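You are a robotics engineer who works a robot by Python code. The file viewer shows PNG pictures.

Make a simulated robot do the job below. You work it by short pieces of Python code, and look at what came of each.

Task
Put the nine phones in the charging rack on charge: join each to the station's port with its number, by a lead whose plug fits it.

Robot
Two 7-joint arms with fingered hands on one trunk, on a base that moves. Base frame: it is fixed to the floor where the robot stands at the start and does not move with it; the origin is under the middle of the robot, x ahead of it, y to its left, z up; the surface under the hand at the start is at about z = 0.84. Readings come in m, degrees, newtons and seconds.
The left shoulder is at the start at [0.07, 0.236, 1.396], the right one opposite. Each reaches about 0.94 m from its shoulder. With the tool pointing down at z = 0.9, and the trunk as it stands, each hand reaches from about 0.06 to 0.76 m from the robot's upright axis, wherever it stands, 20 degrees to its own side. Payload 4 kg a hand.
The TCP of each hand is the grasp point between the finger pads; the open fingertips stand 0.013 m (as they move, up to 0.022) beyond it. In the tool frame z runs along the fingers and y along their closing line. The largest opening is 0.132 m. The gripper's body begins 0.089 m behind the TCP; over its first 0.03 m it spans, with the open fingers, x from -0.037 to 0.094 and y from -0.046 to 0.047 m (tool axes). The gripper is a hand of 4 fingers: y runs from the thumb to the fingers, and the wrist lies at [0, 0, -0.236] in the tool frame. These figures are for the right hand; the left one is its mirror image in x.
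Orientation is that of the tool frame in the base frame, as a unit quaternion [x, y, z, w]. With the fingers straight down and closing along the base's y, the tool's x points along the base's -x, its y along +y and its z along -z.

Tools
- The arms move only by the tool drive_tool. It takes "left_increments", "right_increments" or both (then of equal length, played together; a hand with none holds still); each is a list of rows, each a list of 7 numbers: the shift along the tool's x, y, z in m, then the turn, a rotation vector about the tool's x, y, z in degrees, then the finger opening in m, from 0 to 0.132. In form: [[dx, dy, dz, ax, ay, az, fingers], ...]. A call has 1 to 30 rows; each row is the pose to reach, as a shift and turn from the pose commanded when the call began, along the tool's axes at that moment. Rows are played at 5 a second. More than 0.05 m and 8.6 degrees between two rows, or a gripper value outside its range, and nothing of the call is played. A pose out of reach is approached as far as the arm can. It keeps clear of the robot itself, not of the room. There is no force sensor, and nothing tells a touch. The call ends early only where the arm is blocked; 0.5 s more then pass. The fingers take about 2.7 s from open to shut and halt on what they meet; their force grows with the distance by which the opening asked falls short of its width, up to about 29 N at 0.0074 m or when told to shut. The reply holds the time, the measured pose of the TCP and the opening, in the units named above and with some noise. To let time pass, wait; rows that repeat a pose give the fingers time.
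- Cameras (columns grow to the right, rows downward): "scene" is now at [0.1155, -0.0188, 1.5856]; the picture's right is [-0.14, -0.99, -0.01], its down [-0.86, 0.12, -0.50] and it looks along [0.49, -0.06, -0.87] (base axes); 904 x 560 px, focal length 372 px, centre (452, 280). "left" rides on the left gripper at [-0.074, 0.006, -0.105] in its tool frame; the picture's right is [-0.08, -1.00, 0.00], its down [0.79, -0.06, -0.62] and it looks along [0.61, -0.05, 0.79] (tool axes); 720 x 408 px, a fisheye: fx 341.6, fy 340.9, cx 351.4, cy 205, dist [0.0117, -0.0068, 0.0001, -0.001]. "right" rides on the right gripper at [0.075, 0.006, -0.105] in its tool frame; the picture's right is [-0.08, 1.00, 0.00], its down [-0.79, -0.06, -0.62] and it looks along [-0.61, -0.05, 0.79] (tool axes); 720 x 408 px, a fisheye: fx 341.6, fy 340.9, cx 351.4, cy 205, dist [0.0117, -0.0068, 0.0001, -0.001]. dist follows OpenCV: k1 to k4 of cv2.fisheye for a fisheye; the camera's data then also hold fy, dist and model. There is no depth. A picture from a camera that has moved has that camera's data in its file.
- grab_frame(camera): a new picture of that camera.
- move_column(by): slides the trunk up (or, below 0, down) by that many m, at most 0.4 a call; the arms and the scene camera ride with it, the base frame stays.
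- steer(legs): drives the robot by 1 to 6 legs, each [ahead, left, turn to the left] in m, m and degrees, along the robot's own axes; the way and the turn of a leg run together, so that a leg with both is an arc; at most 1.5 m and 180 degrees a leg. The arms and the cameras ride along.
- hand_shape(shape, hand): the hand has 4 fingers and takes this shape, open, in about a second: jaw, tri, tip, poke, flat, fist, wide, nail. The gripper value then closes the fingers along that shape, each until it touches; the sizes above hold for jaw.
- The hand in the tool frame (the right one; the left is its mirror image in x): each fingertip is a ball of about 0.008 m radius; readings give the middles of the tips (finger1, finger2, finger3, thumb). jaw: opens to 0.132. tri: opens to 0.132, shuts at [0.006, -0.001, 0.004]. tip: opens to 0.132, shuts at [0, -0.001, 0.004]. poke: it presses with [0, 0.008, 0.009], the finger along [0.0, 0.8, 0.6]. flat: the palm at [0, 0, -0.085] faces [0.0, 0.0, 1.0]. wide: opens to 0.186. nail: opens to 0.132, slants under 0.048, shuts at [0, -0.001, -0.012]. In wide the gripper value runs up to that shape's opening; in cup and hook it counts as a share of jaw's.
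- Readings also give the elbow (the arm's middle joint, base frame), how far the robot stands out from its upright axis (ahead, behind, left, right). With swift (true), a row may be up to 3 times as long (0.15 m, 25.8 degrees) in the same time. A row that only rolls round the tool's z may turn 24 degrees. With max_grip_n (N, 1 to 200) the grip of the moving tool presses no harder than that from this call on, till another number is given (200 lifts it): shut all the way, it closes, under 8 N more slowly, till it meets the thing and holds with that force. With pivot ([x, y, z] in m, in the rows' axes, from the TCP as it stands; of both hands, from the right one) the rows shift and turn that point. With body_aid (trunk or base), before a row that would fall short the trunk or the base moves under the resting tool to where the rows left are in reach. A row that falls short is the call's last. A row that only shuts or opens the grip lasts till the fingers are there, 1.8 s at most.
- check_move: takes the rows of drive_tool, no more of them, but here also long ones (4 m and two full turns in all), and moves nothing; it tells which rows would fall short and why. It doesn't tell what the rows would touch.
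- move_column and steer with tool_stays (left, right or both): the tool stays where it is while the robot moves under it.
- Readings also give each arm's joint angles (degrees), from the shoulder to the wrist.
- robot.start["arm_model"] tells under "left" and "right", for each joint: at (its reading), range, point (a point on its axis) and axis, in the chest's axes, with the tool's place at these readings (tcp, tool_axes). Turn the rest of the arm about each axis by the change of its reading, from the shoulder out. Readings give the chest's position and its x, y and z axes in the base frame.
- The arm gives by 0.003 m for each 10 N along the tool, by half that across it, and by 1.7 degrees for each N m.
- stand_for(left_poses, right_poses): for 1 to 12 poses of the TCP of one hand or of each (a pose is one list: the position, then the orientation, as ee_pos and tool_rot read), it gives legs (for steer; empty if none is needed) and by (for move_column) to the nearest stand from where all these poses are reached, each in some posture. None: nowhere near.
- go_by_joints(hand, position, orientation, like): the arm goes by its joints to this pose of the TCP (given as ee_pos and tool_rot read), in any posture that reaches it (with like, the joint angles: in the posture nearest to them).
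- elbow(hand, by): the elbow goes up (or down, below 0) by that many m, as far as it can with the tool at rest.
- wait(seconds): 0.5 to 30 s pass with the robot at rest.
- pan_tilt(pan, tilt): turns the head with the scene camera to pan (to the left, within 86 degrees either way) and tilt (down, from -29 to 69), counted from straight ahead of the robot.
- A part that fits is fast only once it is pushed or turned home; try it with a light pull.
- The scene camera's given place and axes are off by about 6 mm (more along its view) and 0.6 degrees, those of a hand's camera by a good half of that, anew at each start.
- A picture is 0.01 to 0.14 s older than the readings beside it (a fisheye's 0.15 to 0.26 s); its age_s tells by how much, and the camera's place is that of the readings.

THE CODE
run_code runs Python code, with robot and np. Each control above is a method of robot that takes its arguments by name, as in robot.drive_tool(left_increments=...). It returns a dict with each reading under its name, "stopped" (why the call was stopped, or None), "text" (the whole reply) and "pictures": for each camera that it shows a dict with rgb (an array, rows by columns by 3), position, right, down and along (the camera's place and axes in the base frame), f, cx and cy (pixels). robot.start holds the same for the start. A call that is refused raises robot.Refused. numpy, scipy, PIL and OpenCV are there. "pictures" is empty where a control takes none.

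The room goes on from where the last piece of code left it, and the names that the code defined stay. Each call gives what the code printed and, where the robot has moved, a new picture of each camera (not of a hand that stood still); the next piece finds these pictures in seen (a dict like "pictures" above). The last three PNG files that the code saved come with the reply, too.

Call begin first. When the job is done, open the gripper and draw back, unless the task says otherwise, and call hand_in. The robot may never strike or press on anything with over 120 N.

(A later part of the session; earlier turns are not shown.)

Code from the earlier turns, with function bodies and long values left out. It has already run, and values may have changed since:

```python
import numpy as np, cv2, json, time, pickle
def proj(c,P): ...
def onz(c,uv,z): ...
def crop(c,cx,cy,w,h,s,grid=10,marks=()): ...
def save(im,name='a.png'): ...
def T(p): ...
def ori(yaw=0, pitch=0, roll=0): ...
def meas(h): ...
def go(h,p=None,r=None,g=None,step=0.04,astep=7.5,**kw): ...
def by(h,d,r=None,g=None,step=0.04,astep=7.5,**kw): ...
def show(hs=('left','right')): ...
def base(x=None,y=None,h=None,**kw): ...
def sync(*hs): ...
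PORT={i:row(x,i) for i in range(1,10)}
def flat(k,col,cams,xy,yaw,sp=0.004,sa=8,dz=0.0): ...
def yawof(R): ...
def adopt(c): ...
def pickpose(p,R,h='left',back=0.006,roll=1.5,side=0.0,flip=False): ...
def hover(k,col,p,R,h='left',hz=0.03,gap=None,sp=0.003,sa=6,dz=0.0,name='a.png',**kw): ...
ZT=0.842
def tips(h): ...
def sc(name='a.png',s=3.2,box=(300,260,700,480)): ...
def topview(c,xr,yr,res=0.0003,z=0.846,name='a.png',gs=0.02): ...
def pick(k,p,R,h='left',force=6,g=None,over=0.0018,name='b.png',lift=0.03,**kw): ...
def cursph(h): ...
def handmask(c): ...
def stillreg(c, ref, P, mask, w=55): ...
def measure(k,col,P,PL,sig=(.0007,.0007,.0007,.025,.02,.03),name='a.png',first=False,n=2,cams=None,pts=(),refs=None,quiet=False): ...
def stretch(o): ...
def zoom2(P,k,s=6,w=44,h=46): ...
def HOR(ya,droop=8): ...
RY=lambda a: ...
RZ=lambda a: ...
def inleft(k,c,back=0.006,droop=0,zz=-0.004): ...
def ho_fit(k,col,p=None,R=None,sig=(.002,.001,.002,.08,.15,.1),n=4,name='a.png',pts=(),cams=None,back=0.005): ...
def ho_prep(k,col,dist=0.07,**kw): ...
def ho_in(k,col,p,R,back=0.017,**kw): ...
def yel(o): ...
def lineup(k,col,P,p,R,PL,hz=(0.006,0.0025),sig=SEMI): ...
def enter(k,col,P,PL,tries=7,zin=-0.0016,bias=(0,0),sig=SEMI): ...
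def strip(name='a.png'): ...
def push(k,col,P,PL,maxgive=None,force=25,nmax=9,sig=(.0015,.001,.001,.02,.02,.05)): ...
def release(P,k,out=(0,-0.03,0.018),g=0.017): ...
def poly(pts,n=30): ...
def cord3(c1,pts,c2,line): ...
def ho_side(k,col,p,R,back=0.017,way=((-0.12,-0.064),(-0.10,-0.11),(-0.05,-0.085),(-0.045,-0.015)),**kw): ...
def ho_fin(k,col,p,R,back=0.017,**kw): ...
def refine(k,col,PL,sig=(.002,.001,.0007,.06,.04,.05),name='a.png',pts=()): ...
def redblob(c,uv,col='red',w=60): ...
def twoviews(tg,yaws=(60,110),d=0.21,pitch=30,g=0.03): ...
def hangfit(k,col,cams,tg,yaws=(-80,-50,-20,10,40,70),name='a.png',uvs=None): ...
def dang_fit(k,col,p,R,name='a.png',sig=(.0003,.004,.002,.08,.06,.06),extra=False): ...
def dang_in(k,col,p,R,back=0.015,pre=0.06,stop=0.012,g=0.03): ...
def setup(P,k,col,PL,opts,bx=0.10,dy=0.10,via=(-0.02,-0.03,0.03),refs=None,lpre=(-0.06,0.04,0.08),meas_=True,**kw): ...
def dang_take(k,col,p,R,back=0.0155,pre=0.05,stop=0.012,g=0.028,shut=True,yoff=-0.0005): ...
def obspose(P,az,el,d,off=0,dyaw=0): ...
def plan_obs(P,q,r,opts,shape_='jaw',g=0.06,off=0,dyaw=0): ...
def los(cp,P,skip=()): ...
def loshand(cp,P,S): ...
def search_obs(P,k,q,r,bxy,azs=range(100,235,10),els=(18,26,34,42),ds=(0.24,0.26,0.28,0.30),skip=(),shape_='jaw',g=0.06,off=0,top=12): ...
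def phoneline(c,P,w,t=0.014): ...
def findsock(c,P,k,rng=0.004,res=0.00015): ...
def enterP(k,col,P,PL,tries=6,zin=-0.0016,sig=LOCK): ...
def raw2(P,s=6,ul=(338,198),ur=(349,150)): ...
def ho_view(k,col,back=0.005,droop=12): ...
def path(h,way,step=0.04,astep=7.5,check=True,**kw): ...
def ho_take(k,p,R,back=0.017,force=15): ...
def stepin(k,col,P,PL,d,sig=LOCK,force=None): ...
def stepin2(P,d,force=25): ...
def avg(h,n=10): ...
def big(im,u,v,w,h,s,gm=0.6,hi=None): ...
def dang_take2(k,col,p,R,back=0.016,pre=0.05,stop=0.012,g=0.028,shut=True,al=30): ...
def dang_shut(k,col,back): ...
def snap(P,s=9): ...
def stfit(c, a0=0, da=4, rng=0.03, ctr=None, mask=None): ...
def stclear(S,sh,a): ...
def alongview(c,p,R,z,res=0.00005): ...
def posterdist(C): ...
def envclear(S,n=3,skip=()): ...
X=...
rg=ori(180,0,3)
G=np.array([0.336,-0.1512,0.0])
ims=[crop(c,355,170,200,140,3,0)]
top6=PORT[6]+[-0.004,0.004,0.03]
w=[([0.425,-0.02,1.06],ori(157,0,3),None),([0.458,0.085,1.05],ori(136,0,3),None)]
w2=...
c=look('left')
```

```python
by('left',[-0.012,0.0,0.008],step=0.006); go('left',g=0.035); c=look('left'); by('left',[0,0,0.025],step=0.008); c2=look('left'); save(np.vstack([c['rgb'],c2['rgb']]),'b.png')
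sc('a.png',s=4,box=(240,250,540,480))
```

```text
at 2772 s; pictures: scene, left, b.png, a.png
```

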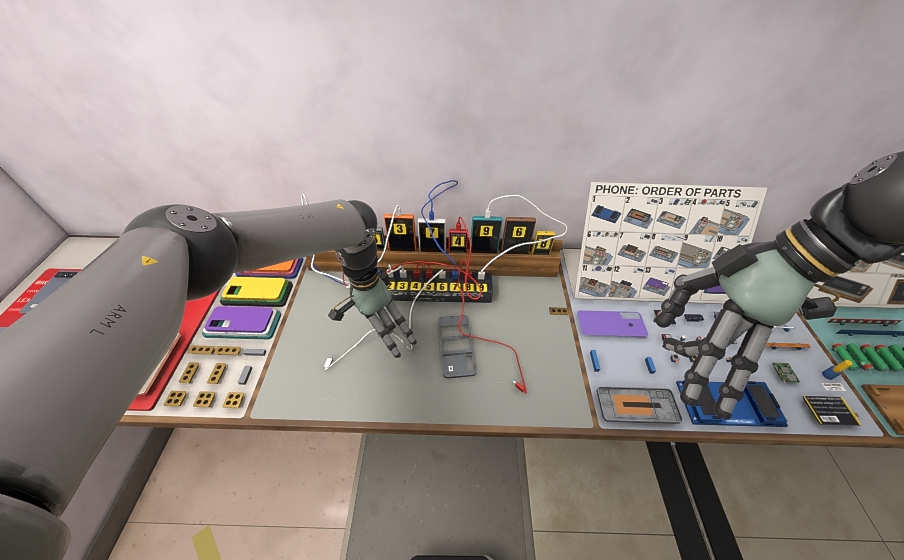

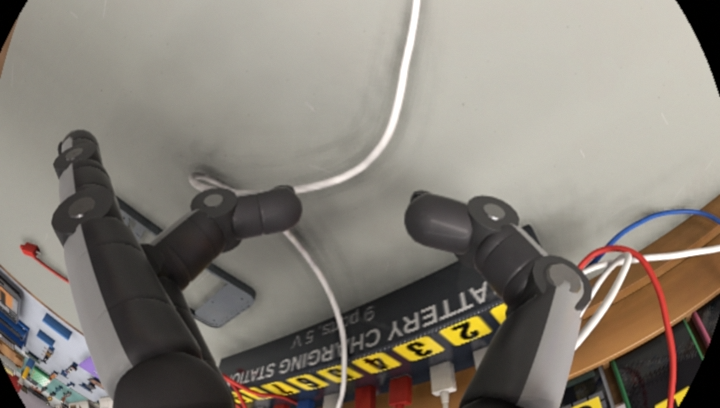

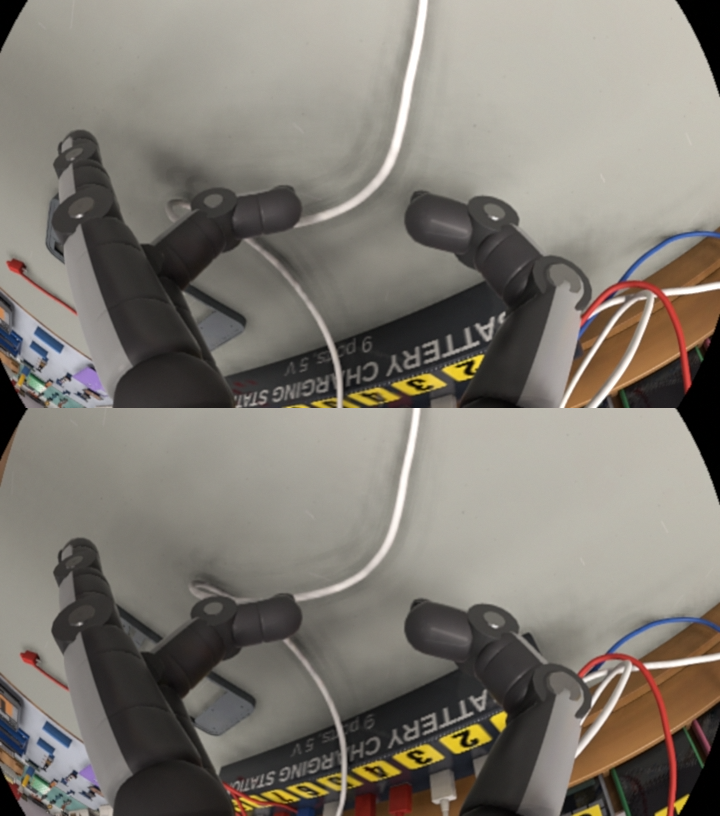

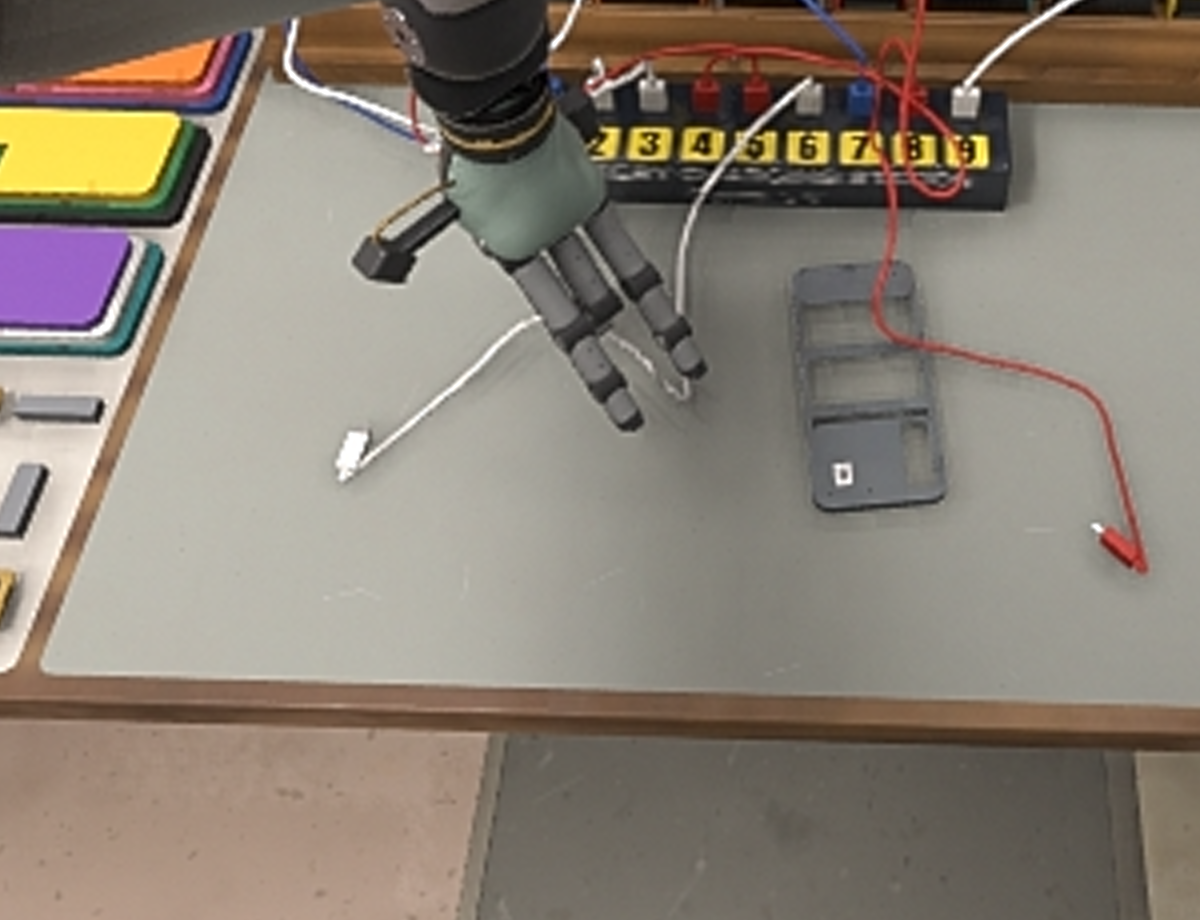

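```python
by('left',[0,0,0.06],step=0.02); sync(); print(base(-0.09,-0.09,0,tool_stays='left')); sync()
go('left',[0.48,0.08,0.96],ori(70,0,3),step=0.03); go('left',[0.47,0.12,0.92],ori(0,0,3),0.02,step=0.02); c=look('left'); show()
topview(c,(0.40,0.52),(0.04,0.20),res=0.0002,z=0.846,name='a.png',gs=0.01)
```

```text
[-0.0893 -0.0854  0.2   ]
left T [0.4676 0.119  0.9213] err mm [-2.4 -1.   1.3] deg [-0.   0.2 -0.3] gap 0.0205 J [90.2, 25.3, -126.8, 82.7, -56.0, 3.1, -121.6] elb [0.31 0.27 1.4 ]
right T [ 0.3314 -0.361   1.2191] err mm [-0.1 -0.1 -0.1] deg [-0.  -0.   0.1] gap 0.0159 J [120.6, 76.8, -106.5, 125.3, -75.3, 27.6, -30.7] elb [ 0.08 -0.66  1.46]
at 2782 s; pictures: scene, right, left, a.png
```

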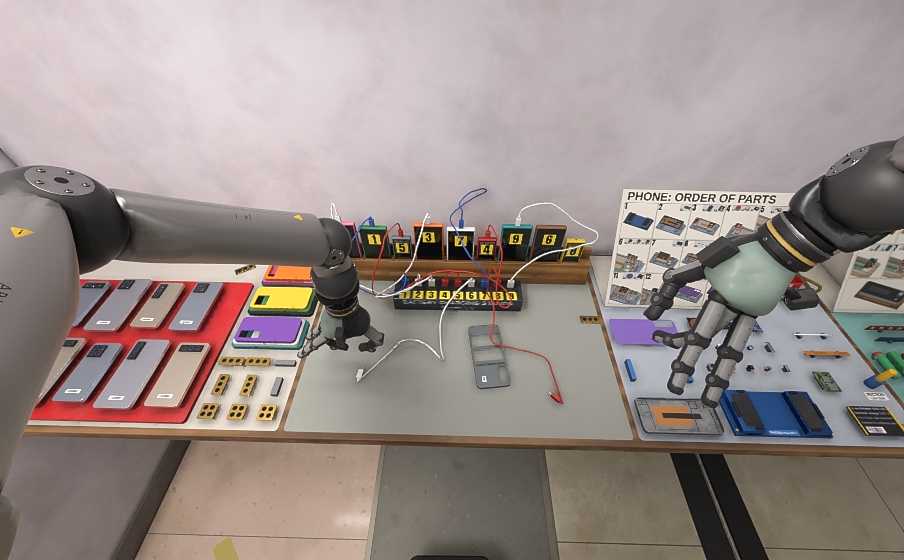

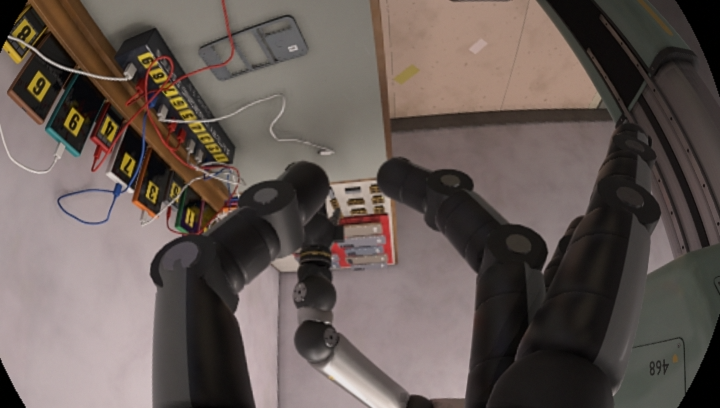

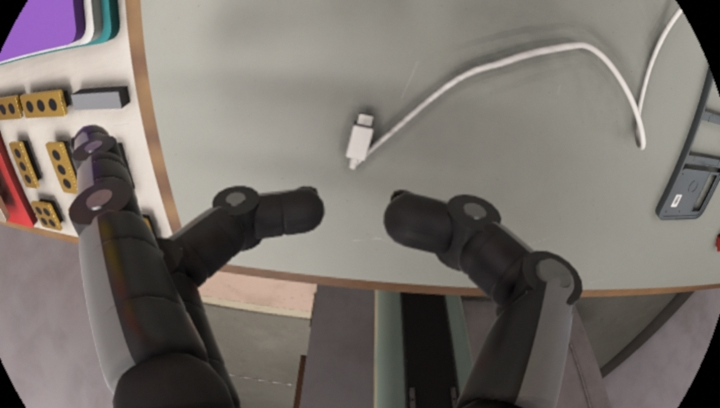

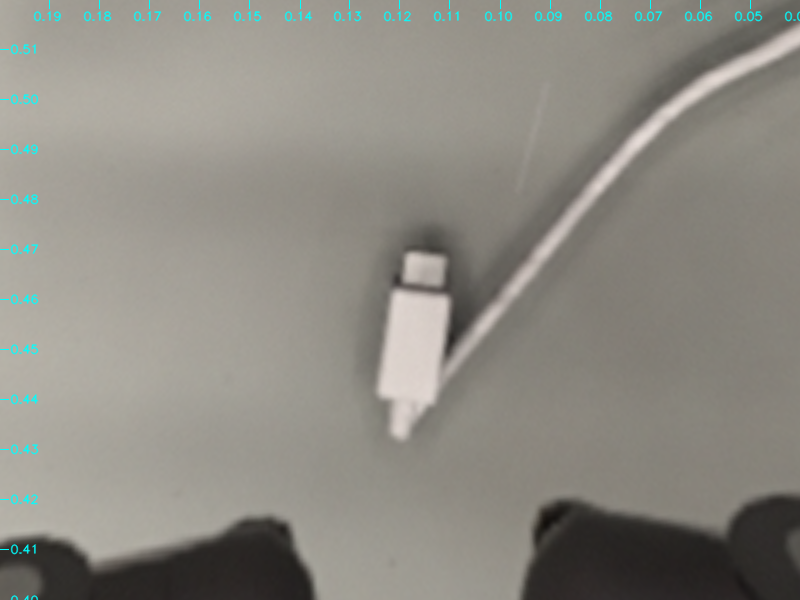

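```python
G=np.array([0.4815,0.0815,0.0]); rg=ori(-50,0,3); sync('left')
go('left',G+[0,0,0.875],rg,0.018,step=0.02); c=look('left'); adopt(c); ims=[crop(c,355,170,200,140,3,0)]
topview(c,(0.44,0.53),(0.03,0.14),res=0.0002,z=0.8435,name='b.png',gs=0.01); print(T(meas('left')[0]))
```

```text
[0.4828 0.0828 0.8732]
at 2784 s; pictures: scene, left, b.png
```

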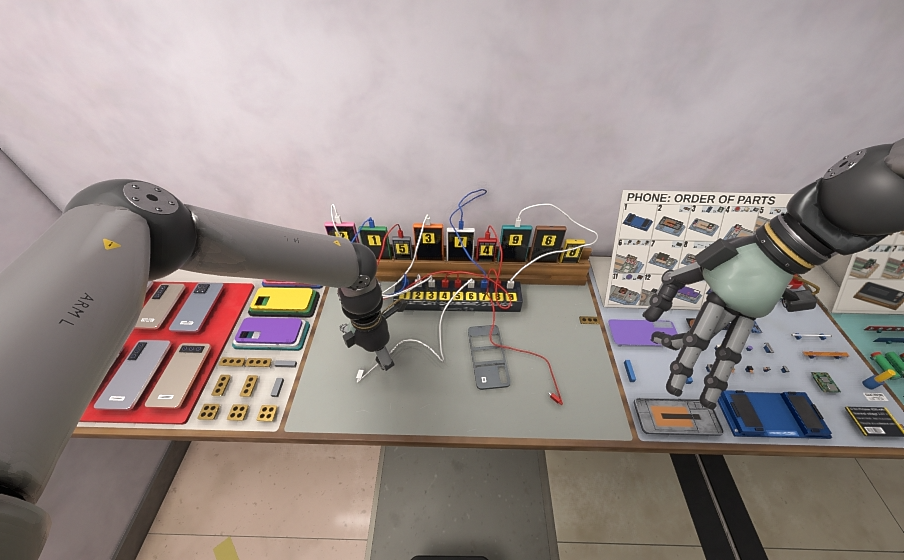

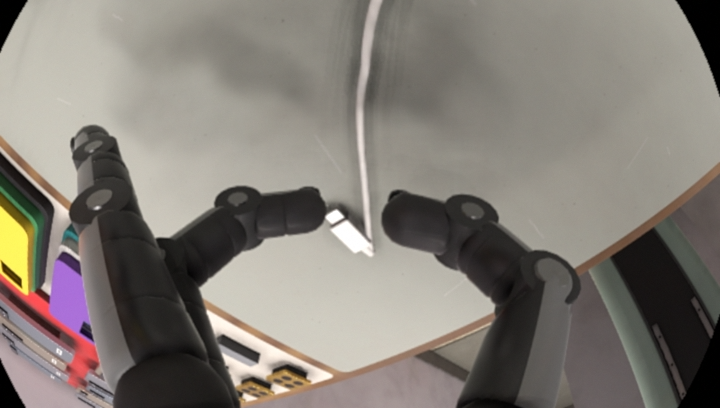

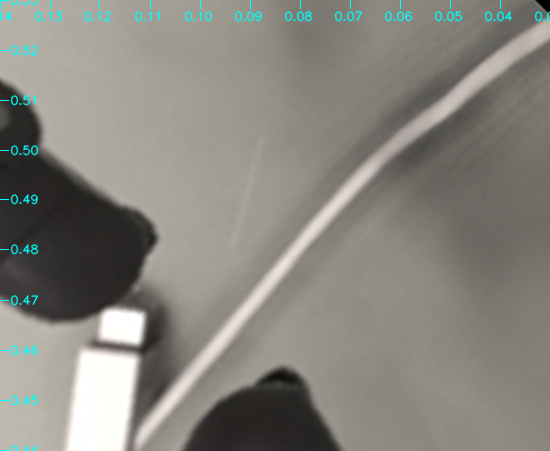

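```python
G=np.array([0.4815,0.080,0.0])
go('left',G+[0,0,0.849],rg,step=0.008); adopt(look('left')); go('left',G+[0,0,0.8387],rg,step=0.004)
go('left',g=0.0,max_grip_n=5); print(tips('left')); by('left',[0,0,0.013],step=0.006)
path('left',[([0.455,0.045,0.852],ori(-58,0,3),None),([0.44,0.0,0.852],ori(-62,0,3),None)],step=0.008); c=look('left')
go('left',g=0.03); by('left',[0,0,0.03],step=0.01); c2=look('left'); save(np.vstack([c['rgb'],c2['rgb']]),'b.png')
sc('a.png',s=4,box=(260,260,560,480))
```

```text
(0.0, [[-23, 103, -12], [0, 5, -9], [22, 102, -12], [0, -10, -11]])
at 2796 s; pictures: scene, left, b.png, a.png
```

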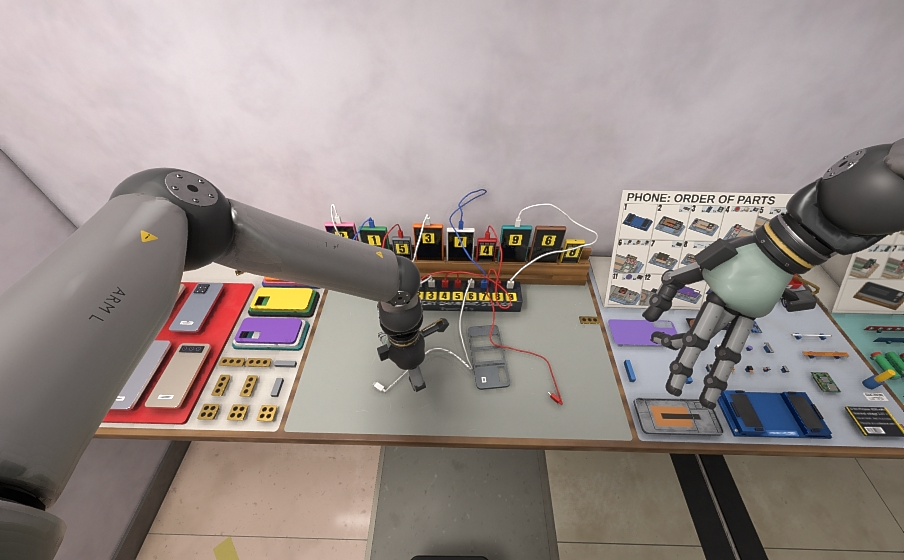

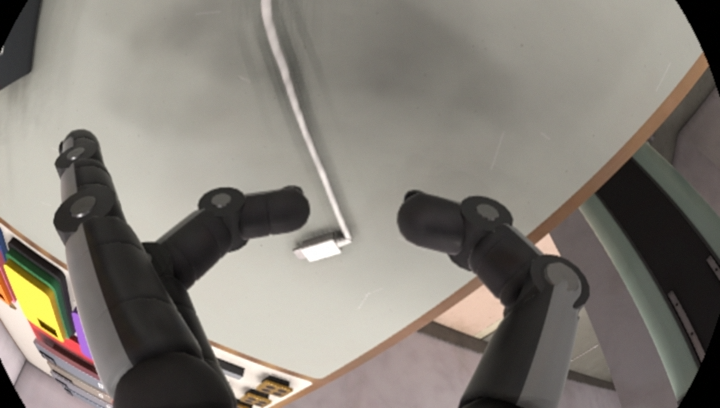

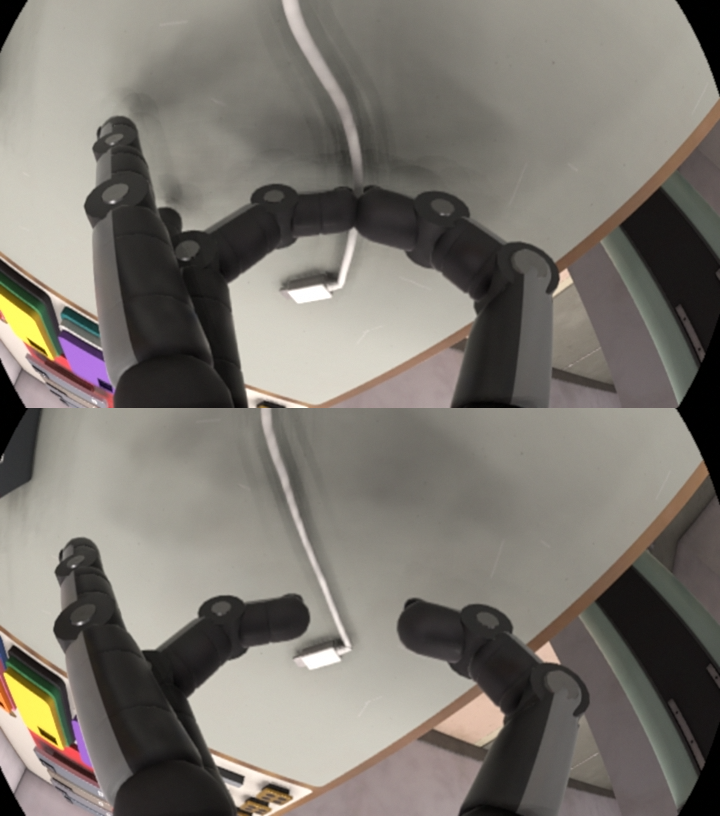

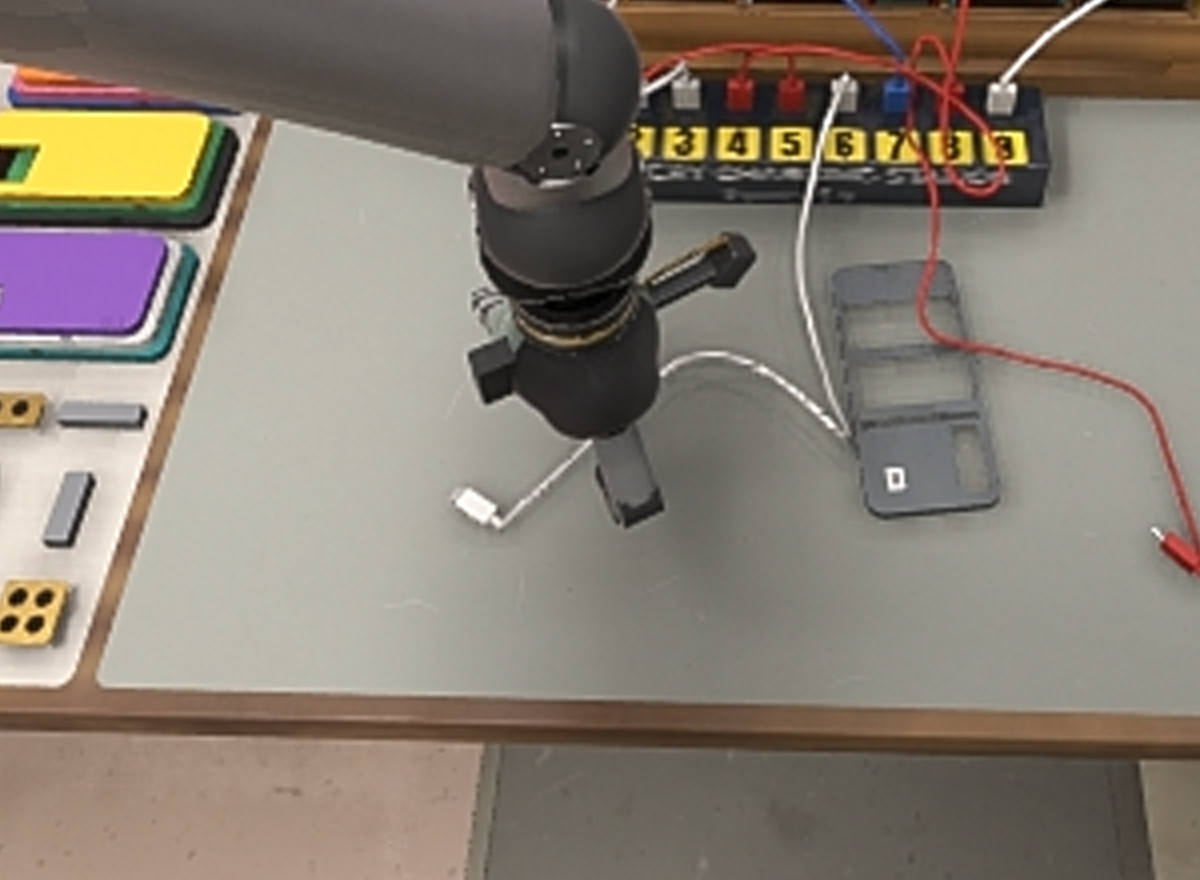

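```python
k,col='C','white'; xy=onz(c2,np.array([320.,250.]),0.848); print(xy)
p,R,s=flat(k,col,[c2],xy[:2],52,sp=0.003,sa=8); print(p,yawof(R),s)
by('left',[0,0,0.04],step=0.02); q,r=pickpose(p,R,roll=3,back=0.0045); go('left',q+[0,0,0.92],r,0.02,step=0.02)
c=look('left'); p,R,s=flat(k,col,[c],(p+R.apply([-0.011,0,0]))[:2],yawof(R),sp=0.003,sa=6); print(p,yawof(R),s)
p,R=hover(k,col,p,R,roll=3,back=0.0045,gap=0.020)
```

```text
[0.4224 0.0684 0.848 ]
[0.4283 0.0772 0.8455] 55.640058049163706 0.8748609079345424
[0.4282 0.0805 0.8455] 57.195851864139286 1.0889066459819852
plug [0.4289 0.0806 0.8455] 56.6 score 0.7 moved [0.7 0.1 0. ]
at 2802 s; pictures: scene, left, a.png
```

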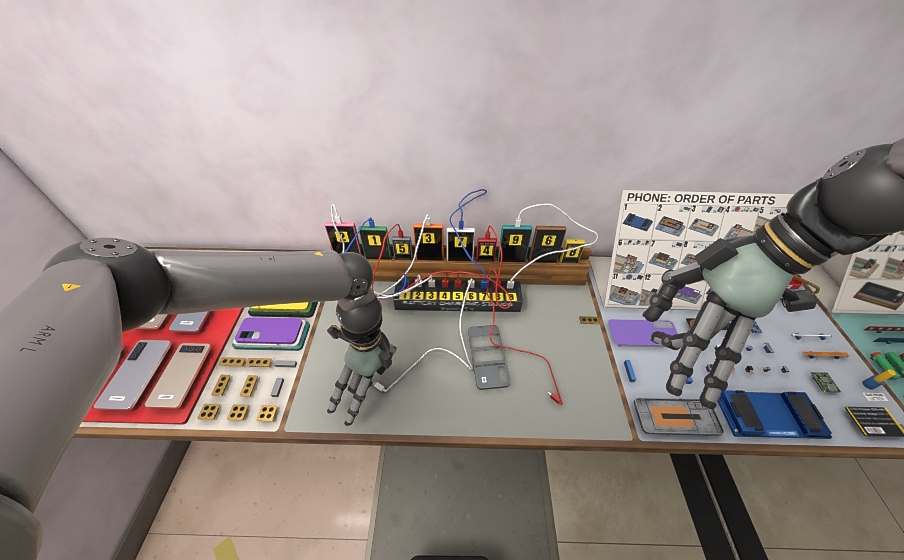

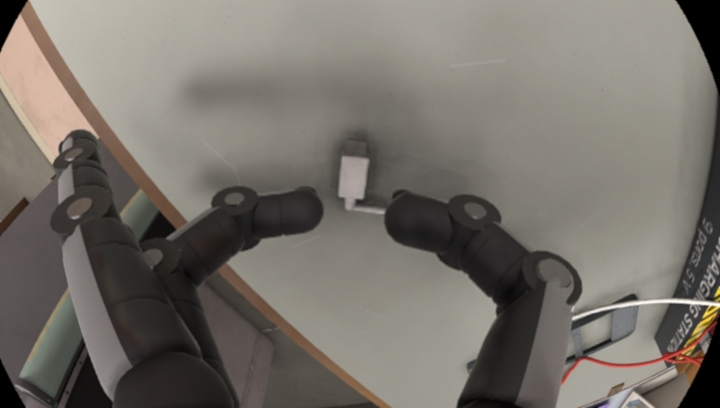

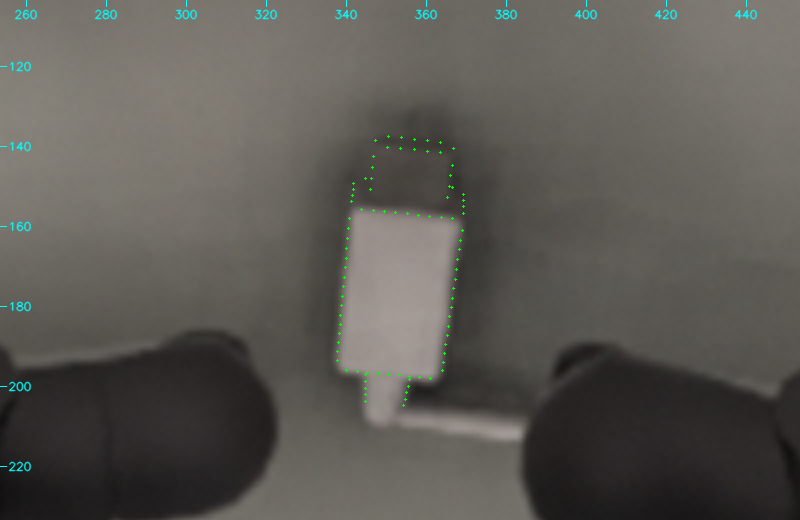

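```python
pick(k,p,R,roll=3,back=0.0048); print(tips('left')); show()
```

```text
down [ 0.9 -0.2 -0.2] [0.4263 0.0769 0.838 ] (0.0214, [[-23, 104, -12], [1, 18, -11], [24, 102, -12], [1, -20, -12]])
shut (0.007, [[-24, 90, -2], [0, 9, -11], [23, 91, -3], [0, -14, -12]])
lifted (0.0, [[-23, 95, -7], [0, 4, -10], [24, 95, -6], [0, -9, -12]])
(0.0, [[-23, 95, -7], [0, 4, -10], [24, 95, -6], [0, -9, -12]])
left T [0.4267 0.0793 0.8683] err mm [1.2 2.1 0.1] deg [-0.2 -0.   0.2] gap 0.0 J [75.3, 25.2, -111.8, 79.2, -62.6, -6.9, -68.4] elb [0.3  0.27 1.32]
right T [ 0.332  -0.3605  1.2193] err mm [0.5 0.4 0.1] deg [-0.1 -0.1 -0. ] gap 0.0159 J [120.3, 76.9, -106.7, 125.3, -75.0, 27.3, -30.8] elb [ 0.08 -0.66  1.47]
at 2809 s; pictures: scene, left, b.png
```

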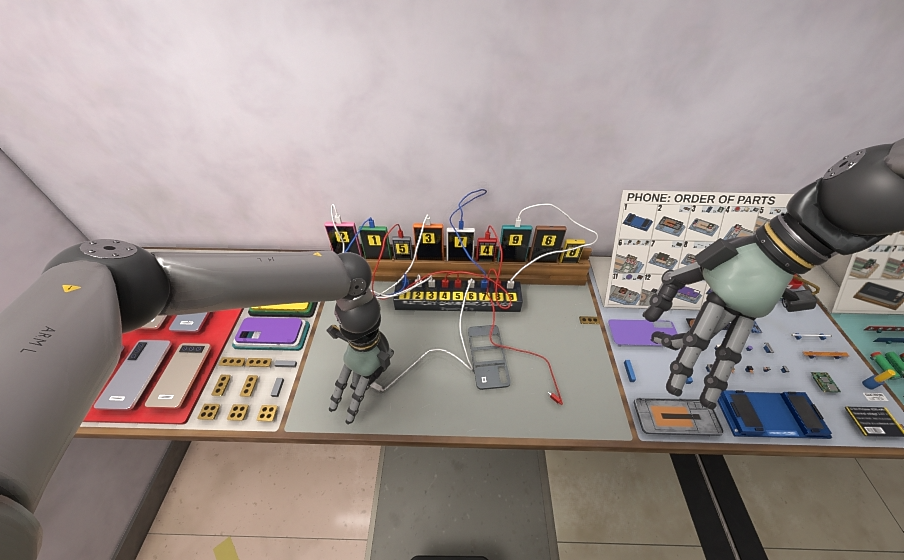

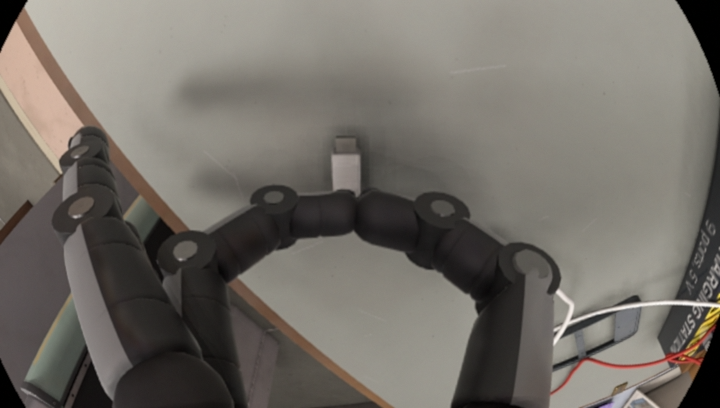

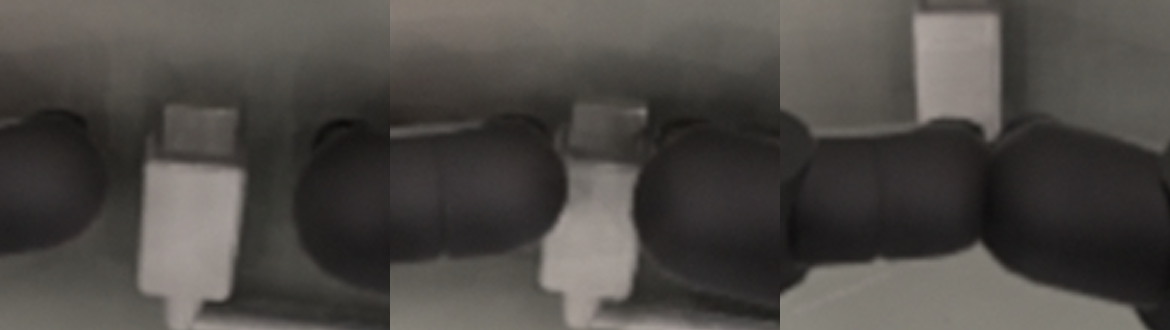

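```python
print(ZT); go('left',g=0.02); p,R=hover(k,col,p,R,roll=3,back=0.0045,gap=0.020,sa=10)
p,R=hover(k,col,p,R,roll=3,back=0.0045,gap=0.020)
pick(k,p,R,roll=3,back=0.0048,over=0.0033); print(tips('left')); show()
```

```text
0.842
plug [0.4274 0.0871 0.8455] 61.5 score 0.89 moved [-1.5  6.5  0. ]
plug [0.4278 0.087  0.8455] 62.2 score 0.81 moved [ 0.4 -0.   0. ]
down [ 0.2 -0.6  0.4] [0.4249 0.0826 0.8371] (0.0202, [[-23, 101, -10], [0, 18, -11], [22, 102, -13], [-1, -19, -12]])
shut (0.0089, [[-23, 93, -4], [0, 10, -11], [22, 93, -4], [0, -15, -13]])
lifted (0.0079, [[-23, 79, 4], [0, 11, -11], [23, 83, 2], [1, -14, -14]])
(0.0079, [[-23, 79, 4], [0, 11, -11], [23, 83, 2], [1, -14, -14]])
left T [0.4236 0.0857 0.8664] err mm [-1.1  2.4 -0.3] deg [ 0.2 -0.1 -0.1] gap 0.0079 J [75.8, 26.3, -112.3, 80.7, -62.3, -7.1, -62.8] elb [0.29 0.27 1.33]
right T [ 0.3307 -0.3612  1.2197] err mm [-0.8 -0.4  0.5] deg [-0.1 -0.1 -0. ] gap 0.0159 J [120.7, 76.8, -106.5, 125.2, -75.3, 27.7, -30.7] elb [ 0.08 -0.66  1.47]
at 2819 s; pictures: scene, left, a.png, b.png
```

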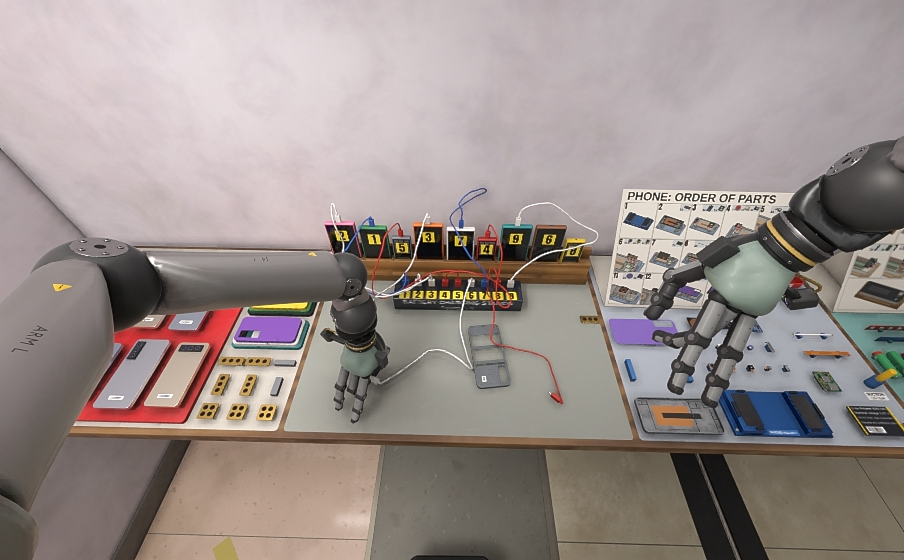

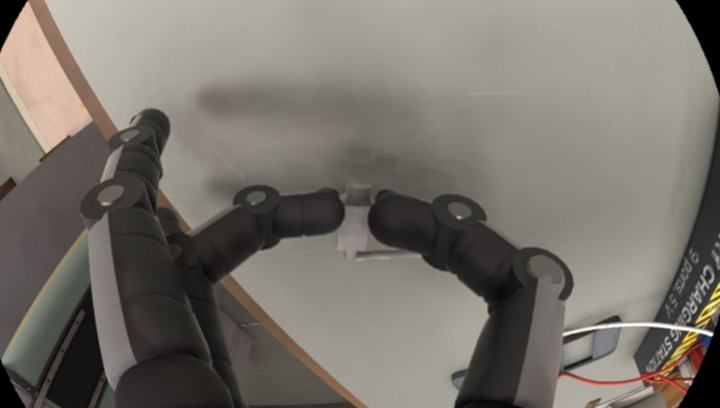

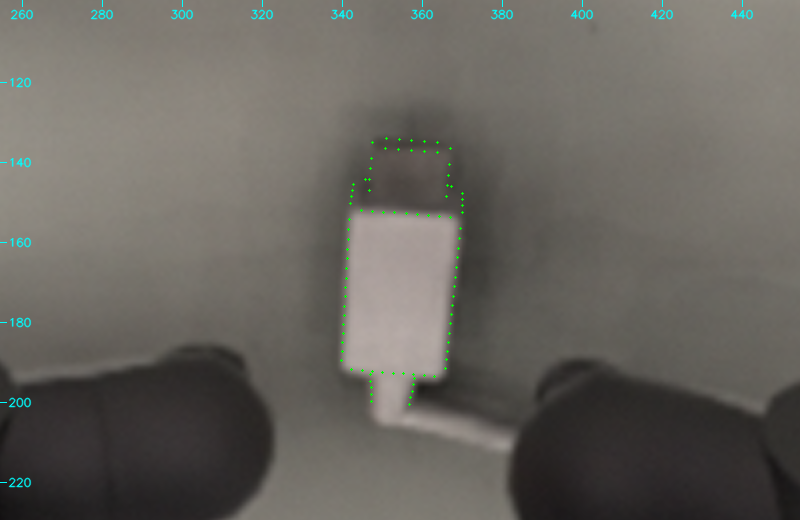

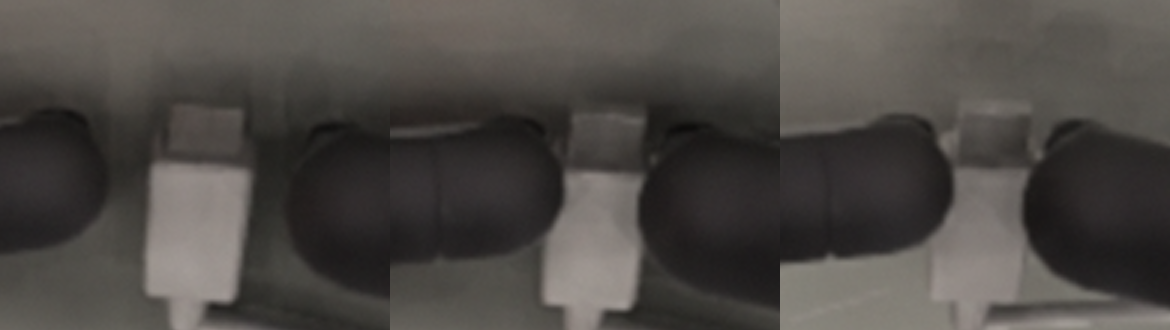

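```python
sync('left')
path('left',[([0.435,0.08,0.95],ori(56,0,2),None),([0.50,0.03,1.08],ori(38,0),None)],step=0.02,astep=6)
sync(); go('right',[0.38,-0.30,1.12],ori(85,35))
print(base(-0.02,-0.02,0,tool_stays='both')); sync()
c=look('left'); sc('b.png',s=3,box=(260,230,620,480)); print(tips('left')); col='none'
p,R=ho_view(k,col,back=0.002,droop=6); show()
```

```text
[-0.0181 -0.0267  0.2   ]
(0.0064, [[-23, 79, 4], [-1, 11, -11], [23, 83, 2], [1, -14, -14]])
plug [0.5047 0.0289 1.0868] [36.8  1.5 -2. ] sc 1.39 in left [-2.5 -1.5 -5.5] right pinch in plug [-74.2 -80.7 -13.7]
left T [0.5016 0.0287 1.0822] err mm [ 0.3 -0.2 -0.2] deg [-0.1  0.2  0.1] gap 0.006 J [101.3, 17.0, -108.7, 95.7, -73.4, 9.4, -63.6] elb [0.39 0.28 1.47]
right T [ 0.4912 -0.0852  1.0776] err mm [-0.8 -0.9  2.4] deg [ 0.1  0.2 -0.3] gap 0.0338 J [56.6, 51.4, -115.4, 97.1, 43.7, 29.5, -119.9] elb [ 0.24 -0.51  1.27]
at 2833 s; pictures: scene, right, left, b.png, a.png
```

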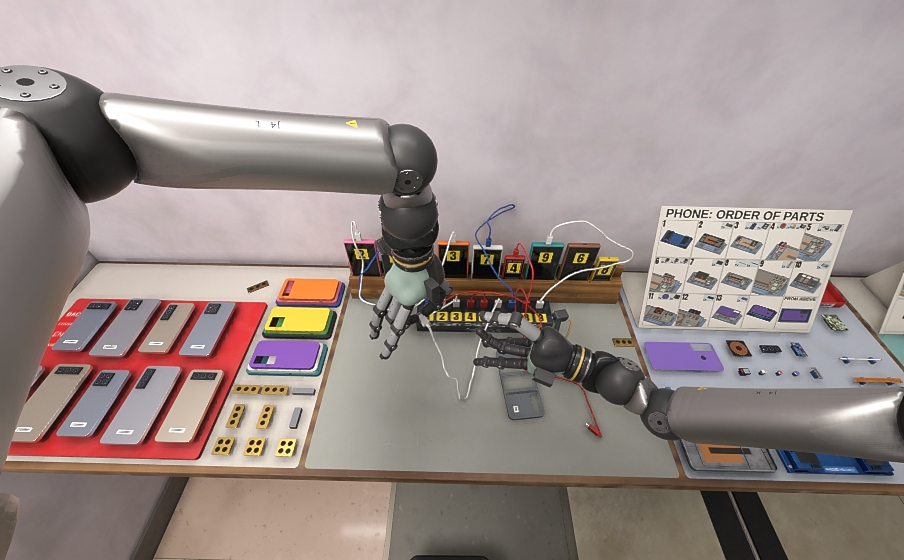

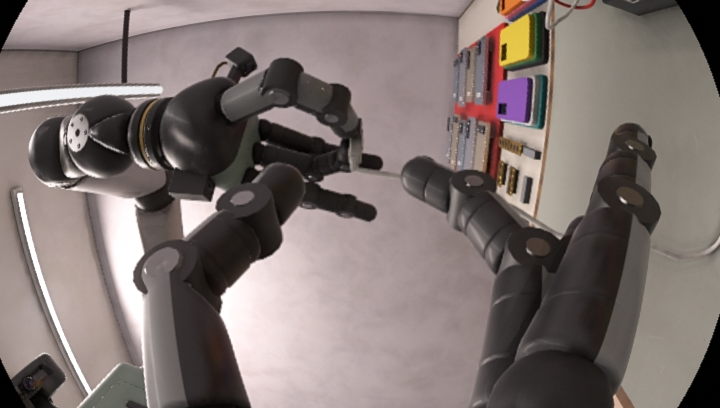

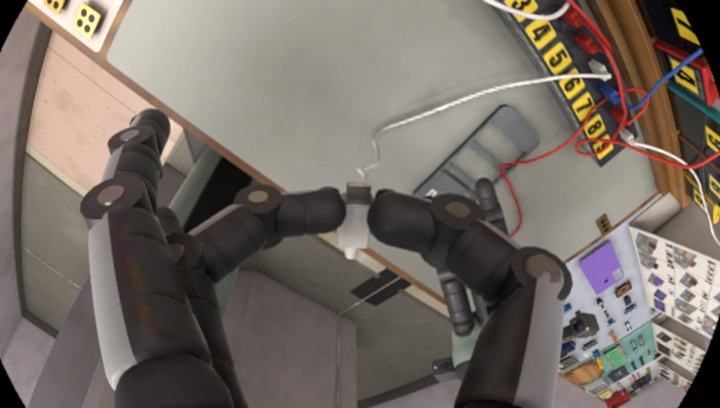

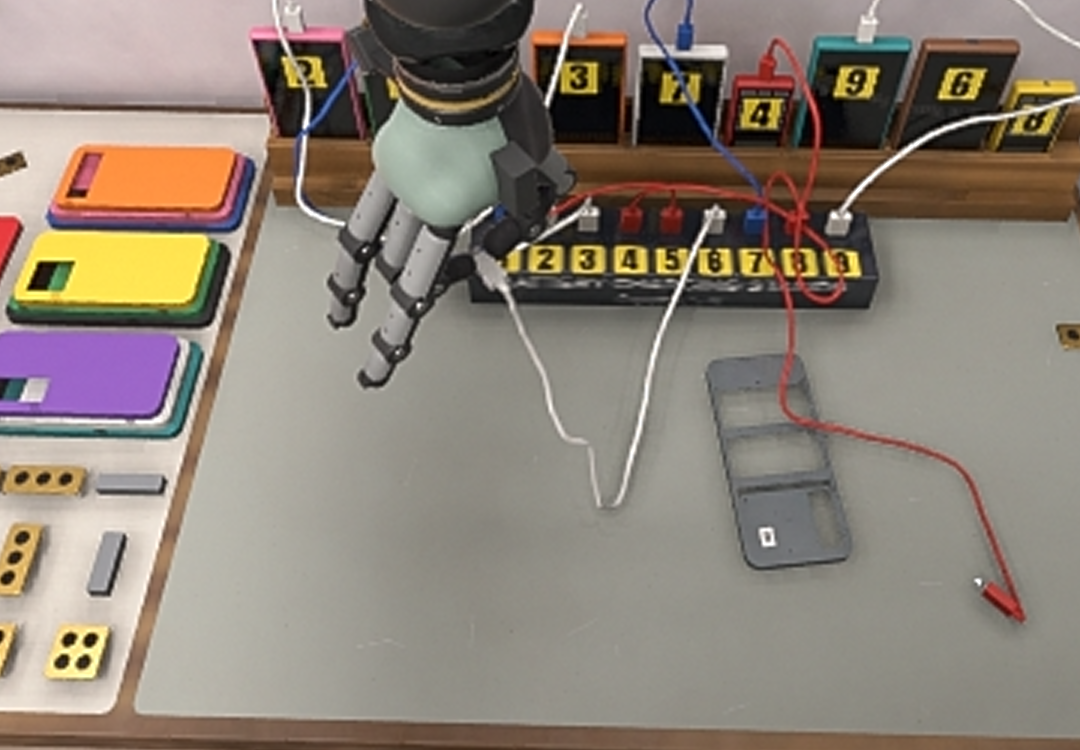

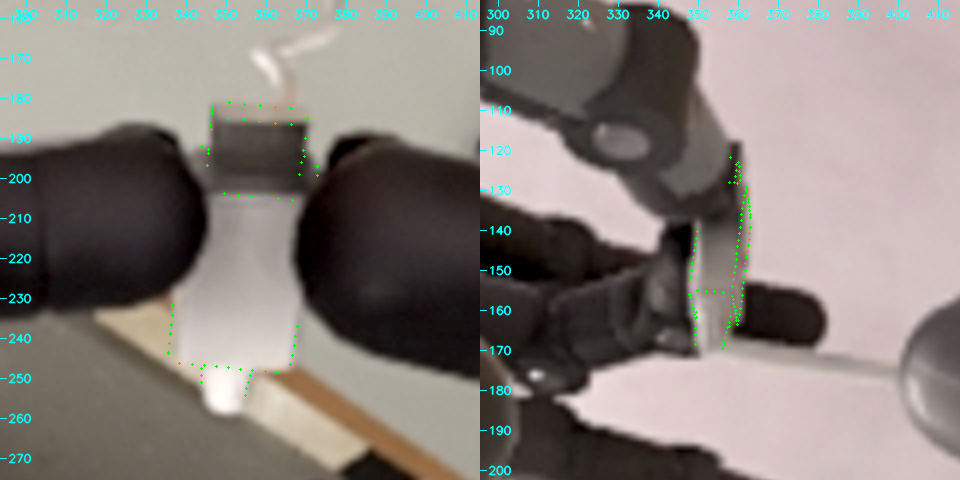

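```python
b=0.0165
p,R=ho_side(k,col,p,R,back=b,way=((-0.045,-0.075),(-0.028,-0.024)),name='b.png')
p,R=ho_fin(k,col,p,R,back=b); show(); print(tips('left'))
```

```text
plug [0.5045 0.0286 1.0862] [36.3  1.6 -5.9] sc 1.19 in left [-2.2 -1.9 -4.9] right pinch in plug [-25.9 -23.7  -3.4]
plug [0.5047 0.0288 1.0864] [39.2  0.6 -3.7] sc 1.08 in left [-2.3 -1.9 -5.1] right pinch in plug [-18.7   0.3  -0.4]
left T [0.5015 0.029  1.0822] err mm [ 0.2  0.1 -0.2] deg [-0.1  0.2  0.1] gap 0.006 J [101.3, 17.0, -108.7, 95.8, -73.4, 9.4, -63.6] elb [0.39 0.28 1.47]
right T [0.4872 0.0132 1.0875] err mm [-2.2 -1.6  0.3] deg [-0.1 -0.1 -0.4] gap 0.028 J [64.1, 44.8, -116.5, 108.4, 30.9, 5.4, -125.8] elb [ 0.29 -0.49  1.28]
(0.006, [[-23, 79, 4], [0, 10, -10], [23, 83, 2], [1, -14, -14]])
at 2837 s; pictures: scene, right, b.png, a.png
```

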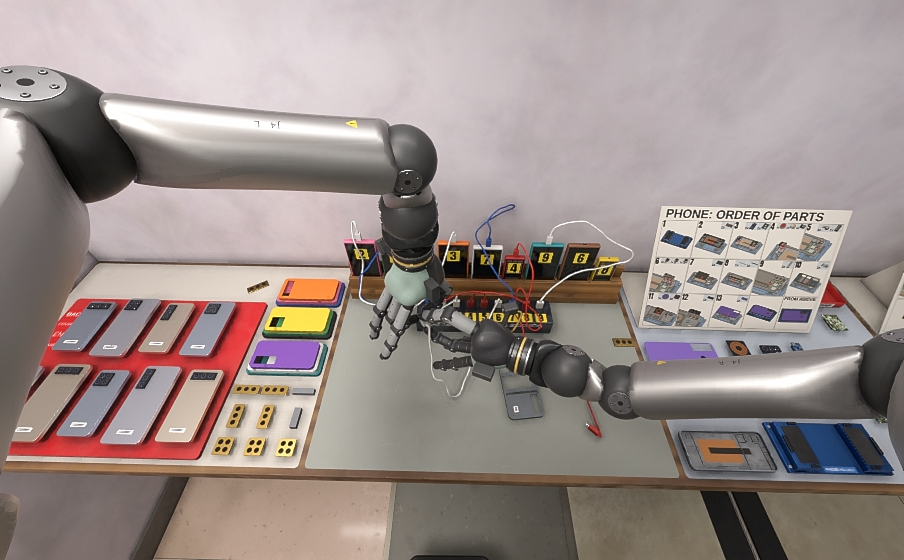

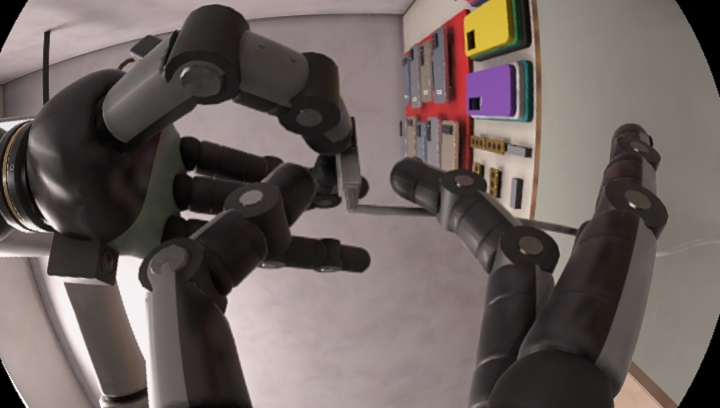

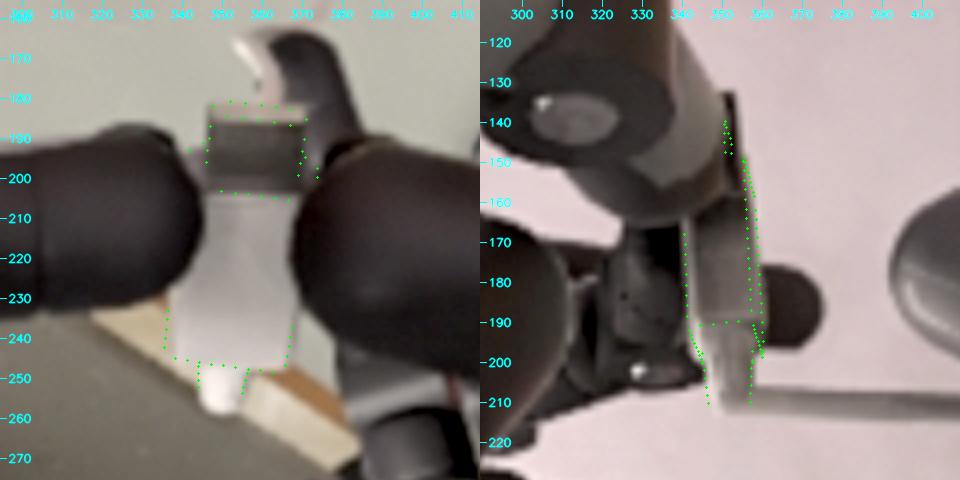

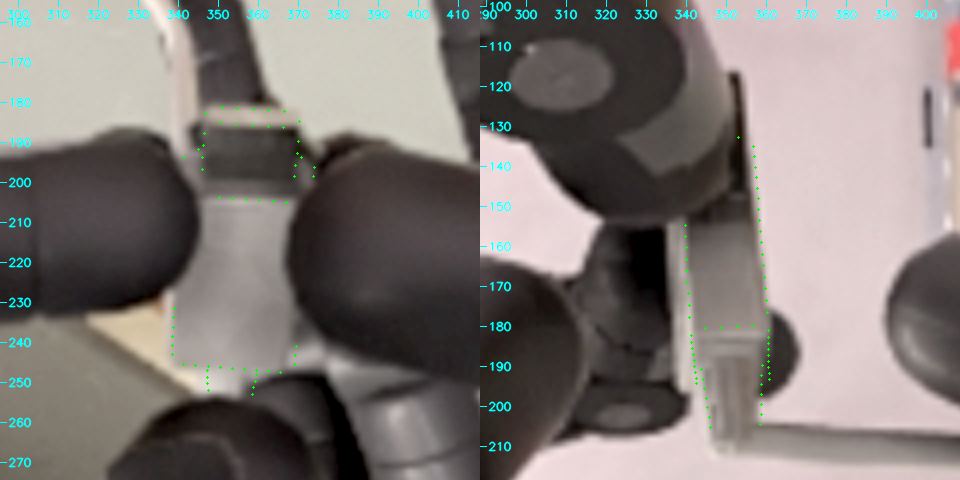

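```python
PL=ho_take(k,p,R,back=b)
if PL is not None: PL=refine(k,col,PL,sig=(.002,.001,.001,.1,.05,.02))
show()
```

```text
(0.0037, [[22, 89, -1], [0, 8, 4], [-23, 91, -3], [1, -13, 4]])
sc 0.60 pinch/plug [-14.4  -0.8  -0.9] turn [ 3.8 -0.1 -0.8] axis in tool [ 0.46 -0.06  0.88]
left T [0.5353 0.0907 1.1216] err mm [ 2.6 -2.6 -2.2] deg [-0.1  0.2  0.1] gap 0.0345 J [109.3, 22.7, -114.9, 94.6, -71.2, 16.5, -71.2] elb [0.37 0.32 1.51]
right T [0.492  0.0142 1.086 ] err mm [ 0.6 -1.8 -1.6] deg [-0.1 -0.1 -0.4] gap 0.0039 J [64.1, 44.4, -116.3, 107.7, 30.8, 5.6, -125.5] elb [ 0.29 -0.48  1.28]
at 2845 s; pictures: scene, right, left, a.png
```

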